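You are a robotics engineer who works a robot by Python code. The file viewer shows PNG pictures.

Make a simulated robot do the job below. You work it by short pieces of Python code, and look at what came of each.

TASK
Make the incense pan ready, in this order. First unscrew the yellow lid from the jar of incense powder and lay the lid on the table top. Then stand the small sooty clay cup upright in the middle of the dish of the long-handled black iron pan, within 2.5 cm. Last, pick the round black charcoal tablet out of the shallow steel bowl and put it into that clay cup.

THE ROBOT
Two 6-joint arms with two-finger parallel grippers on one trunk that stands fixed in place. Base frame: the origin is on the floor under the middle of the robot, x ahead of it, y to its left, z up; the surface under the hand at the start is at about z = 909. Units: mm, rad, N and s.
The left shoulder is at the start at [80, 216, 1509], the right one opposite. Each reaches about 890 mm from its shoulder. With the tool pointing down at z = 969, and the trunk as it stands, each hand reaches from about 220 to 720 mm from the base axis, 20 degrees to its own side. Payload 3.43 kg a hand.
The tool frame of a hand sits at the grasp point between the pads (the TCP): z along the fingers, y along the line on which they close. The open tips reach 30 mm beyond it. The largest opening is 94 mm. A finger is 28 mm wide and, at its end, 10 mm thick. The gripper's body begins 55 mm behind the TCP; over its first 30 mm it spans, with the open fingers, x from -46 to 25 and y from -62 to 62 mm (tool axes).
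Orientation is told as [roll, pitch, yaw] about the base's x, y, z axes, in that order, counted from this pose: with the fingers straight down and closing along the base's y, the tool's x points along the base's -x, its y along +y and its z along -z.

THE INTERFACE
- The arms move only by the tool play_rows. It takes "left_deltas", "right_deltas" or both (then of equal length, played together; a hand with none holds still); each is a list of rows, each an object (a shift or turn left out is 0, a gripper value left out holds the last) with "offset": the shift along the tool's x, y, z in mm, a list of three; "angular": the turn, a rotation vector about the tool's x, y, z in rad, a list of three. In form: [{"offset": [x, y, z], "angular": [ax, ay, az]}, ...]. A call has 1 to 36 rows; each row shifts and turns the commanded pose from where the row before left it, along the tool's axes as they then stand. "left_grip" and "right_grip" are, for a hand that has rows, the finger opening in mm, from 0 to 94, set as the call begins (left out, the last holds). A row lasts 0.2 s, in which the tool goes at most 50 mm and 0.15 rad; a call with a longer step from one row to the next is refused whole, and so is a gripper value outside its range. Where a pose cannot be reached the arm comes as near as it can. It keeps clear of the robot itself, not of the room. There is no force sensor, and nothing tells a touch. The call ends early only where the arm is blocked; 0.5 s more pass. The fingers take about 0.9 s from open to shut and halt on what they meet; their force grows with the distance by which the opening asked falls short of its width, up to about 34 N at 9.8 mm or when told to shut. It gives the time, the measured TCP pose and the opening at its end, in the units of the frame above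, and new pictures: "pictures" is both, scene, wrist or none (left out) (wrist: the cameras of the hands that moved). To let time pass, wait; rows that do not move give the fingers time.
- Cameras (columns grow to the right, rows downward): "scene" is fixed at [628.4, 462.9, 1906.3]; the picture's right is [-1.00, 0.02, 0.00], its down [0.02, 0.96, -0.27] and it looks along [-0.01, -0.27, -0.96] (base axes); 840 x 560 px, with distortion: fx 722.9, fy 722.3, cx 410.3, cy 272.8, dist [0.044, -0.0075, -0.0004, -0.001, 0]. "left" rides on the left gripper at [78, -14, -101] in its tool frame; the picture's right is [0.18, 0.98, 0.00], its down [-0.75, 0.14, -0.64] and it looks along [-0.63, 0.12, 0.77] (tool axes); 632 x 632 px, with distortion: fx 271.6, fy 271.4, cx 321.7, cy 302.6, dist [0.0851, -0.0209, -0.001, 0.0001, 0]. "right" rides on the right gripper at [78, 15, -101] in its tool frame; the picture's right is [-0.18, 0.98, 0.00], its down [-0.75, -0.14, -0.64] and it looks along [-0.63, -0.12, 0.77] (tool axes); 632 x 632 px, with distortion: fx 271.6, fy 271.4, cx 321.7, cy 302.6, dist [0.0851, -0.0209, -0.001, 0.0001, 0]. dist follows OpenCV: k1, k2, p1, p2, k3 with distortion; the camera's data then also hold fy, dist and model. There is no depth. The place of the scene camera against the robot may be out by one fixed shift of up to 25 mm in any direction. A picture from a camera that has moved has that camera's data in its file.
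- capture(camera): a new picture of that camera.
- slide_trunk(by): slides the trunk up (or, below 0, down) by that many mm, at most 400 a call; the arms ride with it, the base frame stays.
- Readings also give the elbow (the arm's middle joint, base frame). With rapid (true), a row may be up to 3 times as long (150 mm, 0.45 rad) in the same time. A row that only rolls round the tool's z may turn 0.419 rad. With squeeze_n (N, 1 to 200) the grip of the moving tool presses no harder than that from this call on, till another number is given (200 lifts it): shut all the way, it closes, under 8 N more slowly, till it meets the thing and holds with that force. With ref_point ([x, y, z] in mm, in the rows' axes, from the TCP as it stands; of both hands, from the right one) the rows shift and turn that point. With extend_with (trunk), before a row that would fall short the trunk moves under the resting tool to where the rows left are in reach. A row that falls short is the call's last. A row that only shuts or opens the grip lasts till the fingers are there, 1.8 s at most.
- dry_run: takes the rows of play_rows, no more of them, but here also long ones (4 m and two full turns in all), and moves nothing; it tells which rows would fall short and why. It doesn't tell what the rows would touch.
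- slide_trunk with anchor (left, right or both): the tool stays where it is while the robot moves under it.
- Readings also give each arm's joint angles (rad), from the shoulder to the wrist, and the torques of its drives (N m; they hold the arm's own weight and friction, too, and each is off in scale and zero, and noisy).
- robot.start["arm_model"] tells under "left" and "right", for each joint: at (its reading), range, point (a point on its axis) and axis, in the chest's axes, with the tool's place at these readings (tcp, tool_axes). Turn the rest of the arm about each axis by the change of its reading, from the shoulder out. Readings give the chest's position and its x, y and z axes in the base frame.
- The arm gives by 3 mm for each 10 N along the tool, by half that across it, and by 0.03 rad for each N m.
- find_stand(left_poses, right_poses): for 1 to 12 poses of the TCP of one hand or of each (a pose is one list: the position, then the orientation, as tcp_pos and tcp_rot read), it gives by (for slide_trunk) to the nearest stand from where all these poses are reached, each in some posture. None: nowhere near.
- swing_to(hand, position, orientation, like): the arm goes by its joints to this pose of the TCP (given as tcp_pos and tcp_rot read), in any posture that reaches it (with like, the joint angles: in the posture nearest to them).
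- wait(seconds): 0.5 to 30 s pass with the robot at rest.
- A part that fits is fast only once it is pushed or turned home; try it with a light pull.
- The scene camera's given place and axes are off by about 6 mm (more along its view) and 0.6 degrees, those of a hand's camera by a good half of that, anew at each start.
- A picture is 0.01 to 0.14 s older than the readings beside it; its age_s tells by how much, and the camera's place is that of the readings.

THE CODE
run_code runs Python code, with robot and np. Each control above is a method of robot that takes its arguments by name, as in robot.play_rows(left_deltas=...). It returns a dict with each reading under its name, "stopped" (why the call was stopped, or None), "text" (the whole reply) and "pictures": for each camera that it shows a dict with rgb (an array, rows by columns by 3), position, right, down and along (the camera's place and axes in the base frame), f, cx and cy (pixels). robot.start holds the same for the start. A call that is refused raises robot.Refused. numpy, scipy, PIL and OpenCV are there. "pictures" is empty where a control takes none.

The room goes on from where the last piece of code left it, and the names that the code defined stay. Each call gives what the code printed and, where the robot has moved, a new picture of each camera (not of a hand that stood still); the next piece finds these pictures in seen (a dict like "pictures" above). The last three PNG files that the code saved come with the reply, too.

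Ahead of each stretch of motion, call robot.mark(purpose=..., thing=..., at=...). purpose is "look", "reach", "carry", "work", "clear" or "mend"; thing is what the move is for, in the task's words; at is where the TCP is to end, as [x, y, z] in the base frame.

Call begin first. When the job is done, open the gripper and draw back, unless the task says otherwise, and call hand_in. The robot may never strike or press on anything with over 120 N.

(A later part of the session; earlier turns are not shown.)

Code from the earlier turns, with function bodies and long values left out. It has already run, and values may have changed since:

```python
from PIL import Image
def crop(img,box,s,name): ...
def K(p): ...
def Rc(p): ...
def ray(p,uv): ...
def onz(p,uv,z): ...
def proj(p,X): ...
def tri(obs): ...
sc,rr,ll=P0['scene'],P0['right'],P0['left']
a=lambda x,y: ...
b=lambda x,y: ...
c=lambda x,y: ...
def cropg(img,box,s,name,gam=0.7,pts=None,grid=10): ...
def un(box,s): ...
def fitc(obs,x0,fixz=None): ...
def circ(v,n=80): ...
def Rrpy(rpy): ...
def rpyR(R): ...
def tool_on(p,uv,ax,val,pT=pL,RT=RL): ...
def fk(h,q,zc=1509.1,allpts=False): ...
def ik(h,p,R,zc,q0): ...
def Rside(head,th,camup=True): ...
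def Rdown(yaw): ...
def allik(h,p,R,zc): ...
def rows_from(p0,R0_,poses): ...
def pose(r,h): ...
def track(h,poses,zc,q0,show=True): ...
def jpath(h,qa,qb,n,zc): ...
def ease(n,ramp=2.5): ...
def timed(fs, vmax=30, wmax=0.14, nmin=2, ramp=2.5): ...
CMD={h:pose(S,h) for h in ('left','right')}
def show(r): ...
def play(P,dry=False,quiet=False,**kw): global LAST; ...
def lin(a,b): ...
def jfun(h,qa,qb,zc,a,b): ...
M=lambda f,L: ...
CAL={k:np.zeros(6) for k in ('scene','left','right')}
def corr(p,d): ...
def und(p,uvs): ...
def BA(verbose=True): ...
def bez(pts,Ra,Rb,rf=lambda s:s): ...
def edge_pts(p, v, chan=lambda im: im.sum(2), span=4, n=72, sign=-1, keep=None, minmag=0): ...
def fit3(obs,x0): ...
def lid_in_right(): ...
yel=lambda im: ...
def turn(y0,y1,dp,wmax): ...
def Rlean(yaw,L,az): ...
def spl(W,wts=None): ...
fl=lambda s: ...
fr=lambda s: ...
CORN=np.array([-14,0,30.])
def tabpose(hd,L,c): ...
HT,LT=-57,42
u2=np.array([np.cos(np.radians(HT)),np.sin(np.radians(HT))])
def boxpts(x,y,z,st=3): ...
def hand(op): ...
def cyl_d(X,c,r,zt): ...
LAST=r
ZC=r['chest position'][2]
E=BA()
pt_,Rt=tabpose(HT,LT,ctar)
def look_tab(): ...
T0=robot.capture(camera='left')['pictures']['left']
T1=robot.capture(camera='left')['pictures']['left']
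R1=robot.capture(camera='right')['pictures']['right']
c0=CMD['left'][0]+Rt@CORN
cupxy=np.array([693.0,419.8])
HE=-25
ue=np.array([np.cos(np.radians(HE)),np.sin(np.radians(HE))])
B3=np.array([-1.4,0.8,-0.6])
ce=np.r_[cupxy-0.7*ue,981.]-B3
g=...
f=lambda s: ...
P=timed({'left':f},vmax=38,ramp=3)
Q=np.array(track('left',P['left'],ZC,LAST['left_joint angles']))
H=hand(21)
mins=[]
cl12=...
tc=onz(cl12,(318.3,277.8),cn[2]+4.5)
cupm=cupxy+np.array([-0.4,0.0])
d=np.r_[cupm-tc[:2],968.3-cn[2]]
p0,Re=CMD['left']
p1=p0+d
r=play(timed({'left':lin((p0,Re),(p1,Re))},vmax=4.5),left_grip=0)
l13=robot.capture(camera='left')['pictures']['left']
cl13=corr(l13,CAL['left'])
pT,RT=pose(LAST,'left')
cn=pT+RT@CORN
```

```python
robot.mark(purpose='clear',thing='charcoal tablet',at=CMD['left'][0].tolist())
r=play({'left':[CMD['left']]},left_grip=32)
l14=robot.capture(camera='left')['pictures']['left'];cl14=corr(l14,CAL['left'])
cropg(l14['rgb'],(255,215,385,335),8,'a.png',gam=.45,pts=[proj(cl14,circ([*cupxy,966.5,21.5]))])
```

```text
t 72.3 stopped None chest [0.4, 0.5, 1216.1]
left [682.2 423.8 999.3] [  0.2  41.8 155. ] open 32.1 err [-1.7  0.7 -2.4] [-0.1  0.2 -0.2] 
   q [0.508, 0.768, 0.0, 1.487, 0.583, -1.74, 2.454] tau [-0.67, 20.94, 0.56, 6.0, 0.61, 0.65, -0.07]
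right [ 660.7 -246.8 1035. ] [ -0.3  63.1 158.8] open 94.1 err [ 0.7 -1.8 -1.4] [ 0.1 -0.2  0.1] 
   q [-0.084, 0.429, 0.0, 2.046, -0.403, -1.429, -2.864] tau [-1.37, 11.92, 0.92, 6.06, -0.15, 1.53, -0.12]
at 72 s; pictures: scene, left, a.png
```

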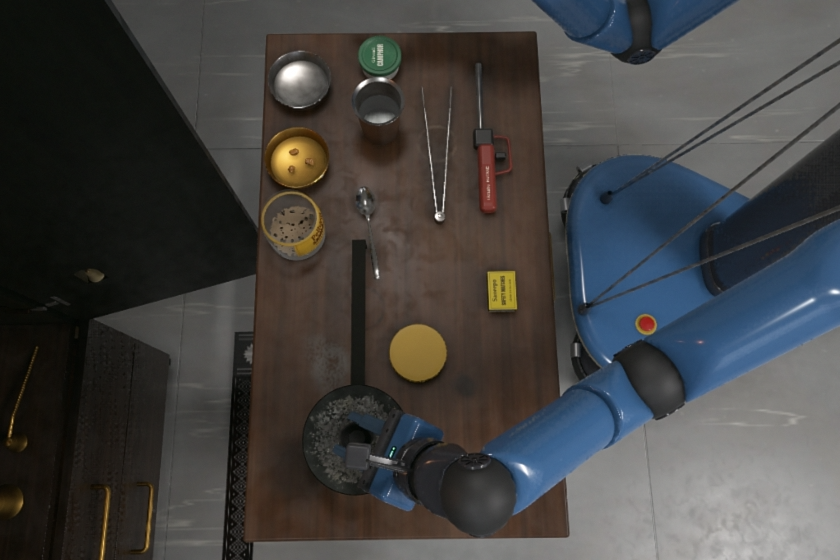

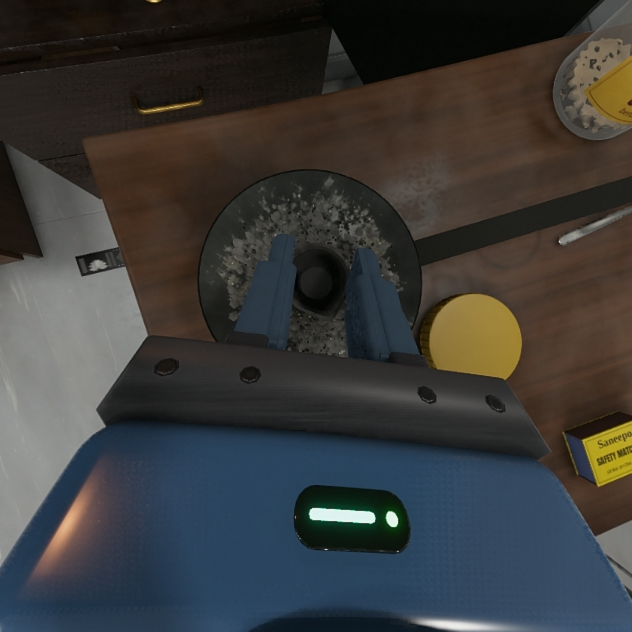

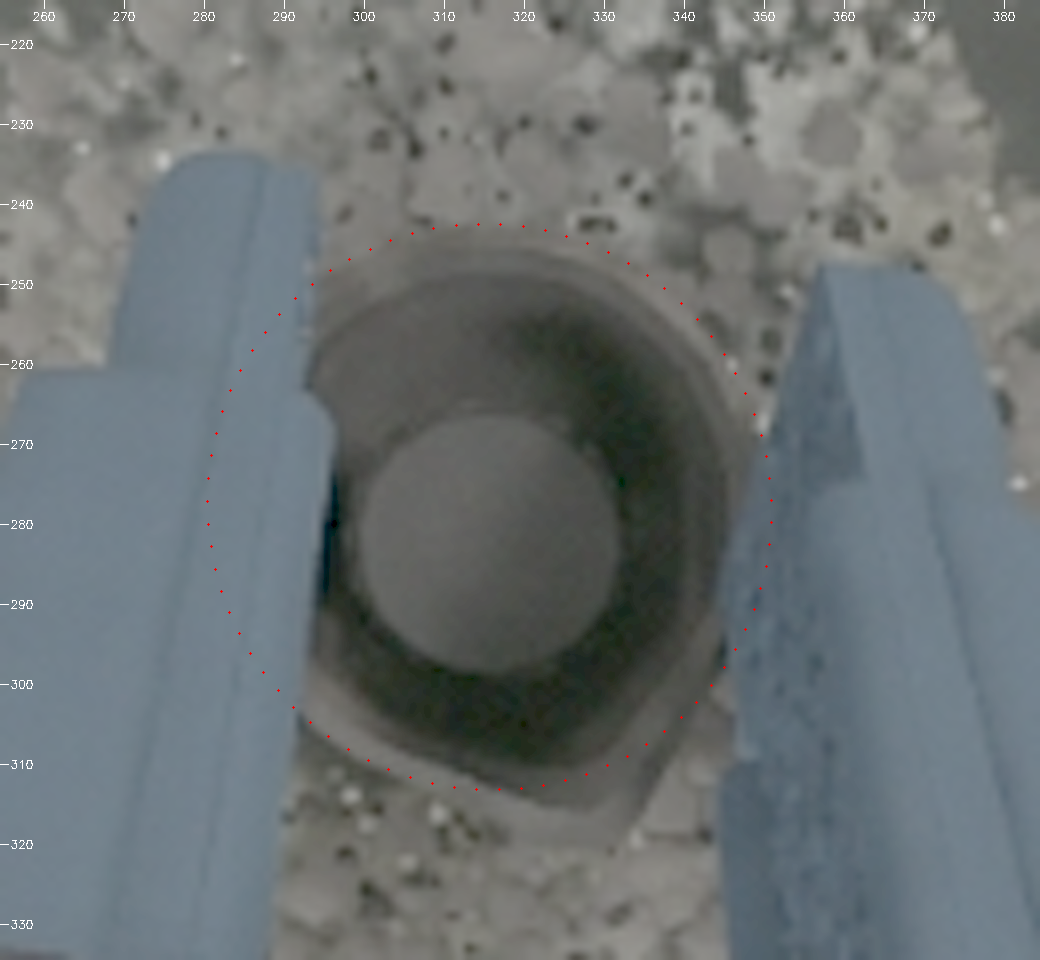

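```python
c0=CMD['left'][0]+CMD['left'][1]@CORN
g=spl([[*c0,HE,LT],[*(c0+[-4,2,22]),HE,LT+1],[*(c0+[-50,28,105]),HE+5,58]],[1.3,1])
f=lambda s:tabpose(g(s)[3],g(s)[4],g(s)[:3])
P=timed({'left':f},vmax=26,ramp=2)
Q=np.array(track('left',P['left'],ZC,LAST['left_joint angles']))
d=play(P,dry=True)
if 'every row' in d['text']:
    robot.mark(purpose='clear',thing='charcoal tablet',at=f(1)[0].tolist())
    r=play(P,left_grip=94,squeeze_n=200)
sF=robot.capture(camera='scene')['pictures']['scene'];csF=corr(sF,CAL['scene'])
lF=robot.capture(camera='left')['pictures']['left'];clF=corr(lF,CAL['left'])
pp=edge_pts(clF,E['pan'],span=5,sign=+1,minmag=5);print('pan',fitc([(clF,pp)],E['pan'],966.3))
cropg(lF['rgb'],(220,170,440,380),5,'a.png',gam=.55,pts=[proj(clF,circ([*E['pan'][:2],966.5,21.5],40)),proj(clF,circ(E['pan']))])
Image.fromarray(np.hstack([cropg(x['rgb'],(235,20,575,550),2,None,gam=.75,grid=0) for x in (sc,sF)])).save('b.png')
```

```text
left [ 683.  423. 1008.] [ 0.51  0.78  0.    1.49  0.58 -1.75  2.46] 0.0 elb [325. 352. 984.]
left [ 679.  425. 1024.] [ 0.52  0.79  0.    1.52  0.6  -1.77  2.48] 0.0 elb [327. 356. 988.]
left [ 672.  429. 1042.] [ 0.54  0.8   0.    1.56  0.64 -1.79  2.5 ] 0.0 elb [325. 361. 990.]
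left [ 662.  434. 1060.] [ 0.56  0.79  0.    1.61  0.68 -1.79  2.53] 0.0 elb [320. 367. 988.]
left [ 648.  442. 1078.] [ 0.6   0.77  0.    1.68  0.73 -1.78  2.57] 0.0 elb [311. 373. 983.]
left [ 633.  449. 1096.] [ 0.64  0.75  0.    1.76  0.79 -1.76  2.61] 0.0 elb [300. 379. 976.]
left [ 626.  453. 1103.] [ 0.66  0.74  0.    1.79  0.82 -1.74  2.62] 0.0 elb [294. 382. 973.]
every row is in reach
t 74.1 stopped None chest [0.4, 0.5, 1216.1]
left [ 624.6  454.3 1101.4] [  0.   57.8 160.4] open 93.8 err [-1.2  1.2 -1.4] [0.1 0.2 0.4] 
   q [0.661, 0.735, 0.0, 1.796, 0.813, -1.747, 2.627] tau [-0.05, 20.02, 0.25, 5.08, 0.76, 0.81, -0.05]
right [ 660.6 -246.9 1035.1] [ -0.3  63.1 158.8] open 94.1 err [ 0.6 -1.9 -1.3] [ 0.1 -0.2  0.1] 
   q [-0.084, 0.429, 0.0, 2.046, -0.403, -1.429, -2.864] tau [-1.02, 12.43, 0.54, 6.1, -0.14, 1.56, -0.09]
pan (array([691.2, 421.8, 966.3,  67.7]), 0.55)
at 74 s; pictures: scene, left, a.png, b.png
```

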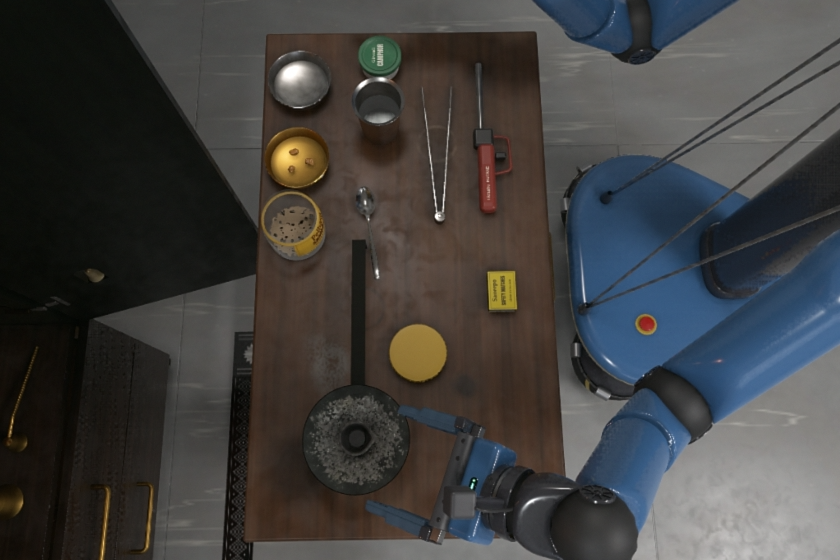

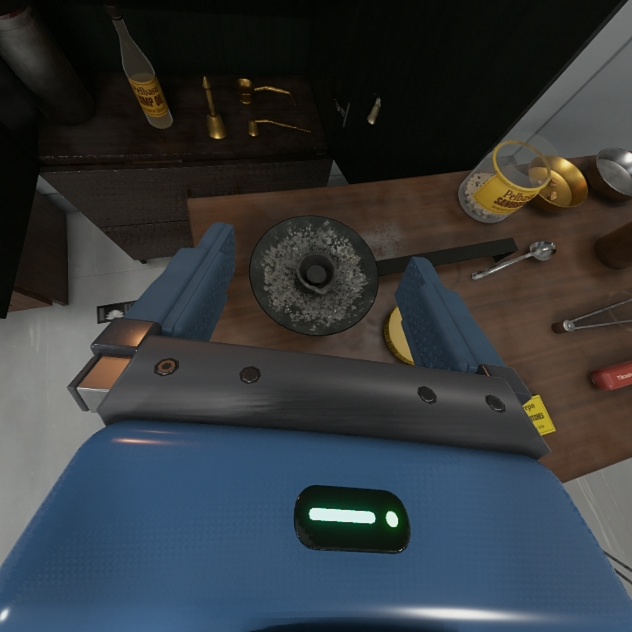

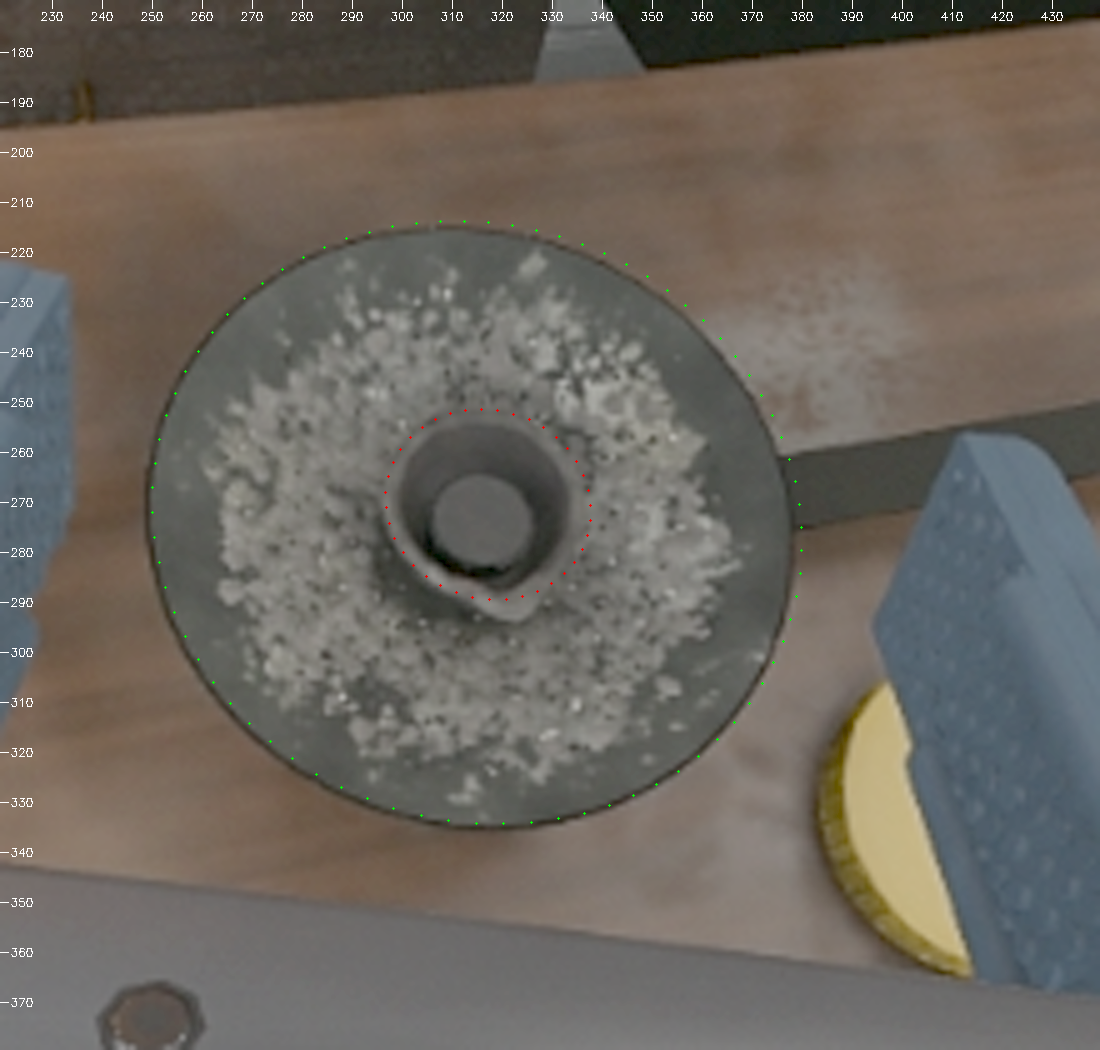

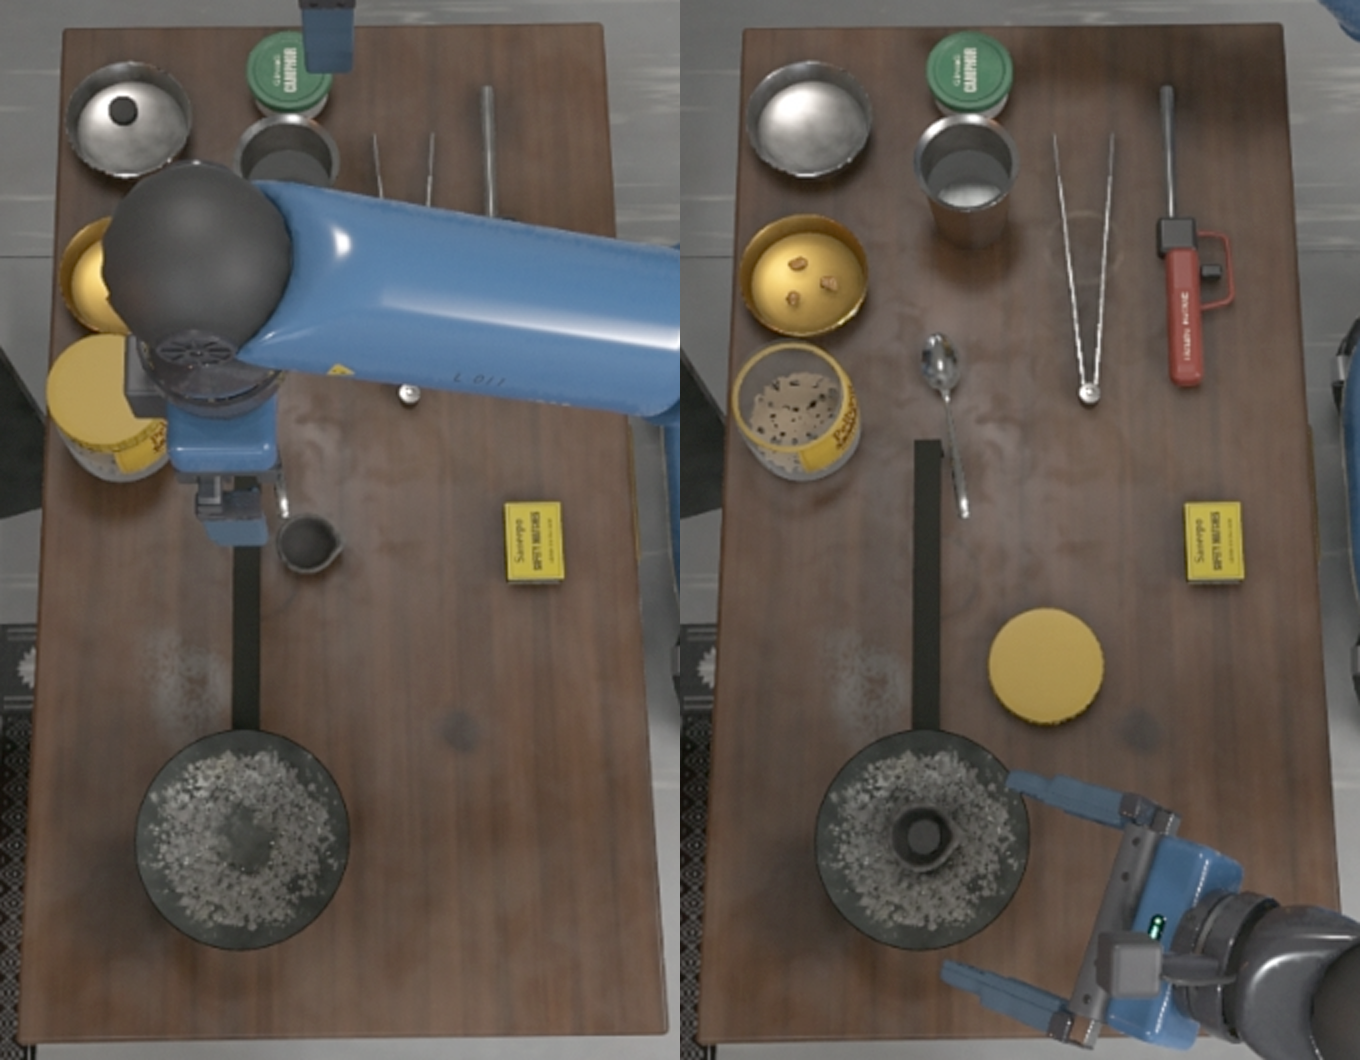

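Request:
hand_in()

```text
Handed in.
```

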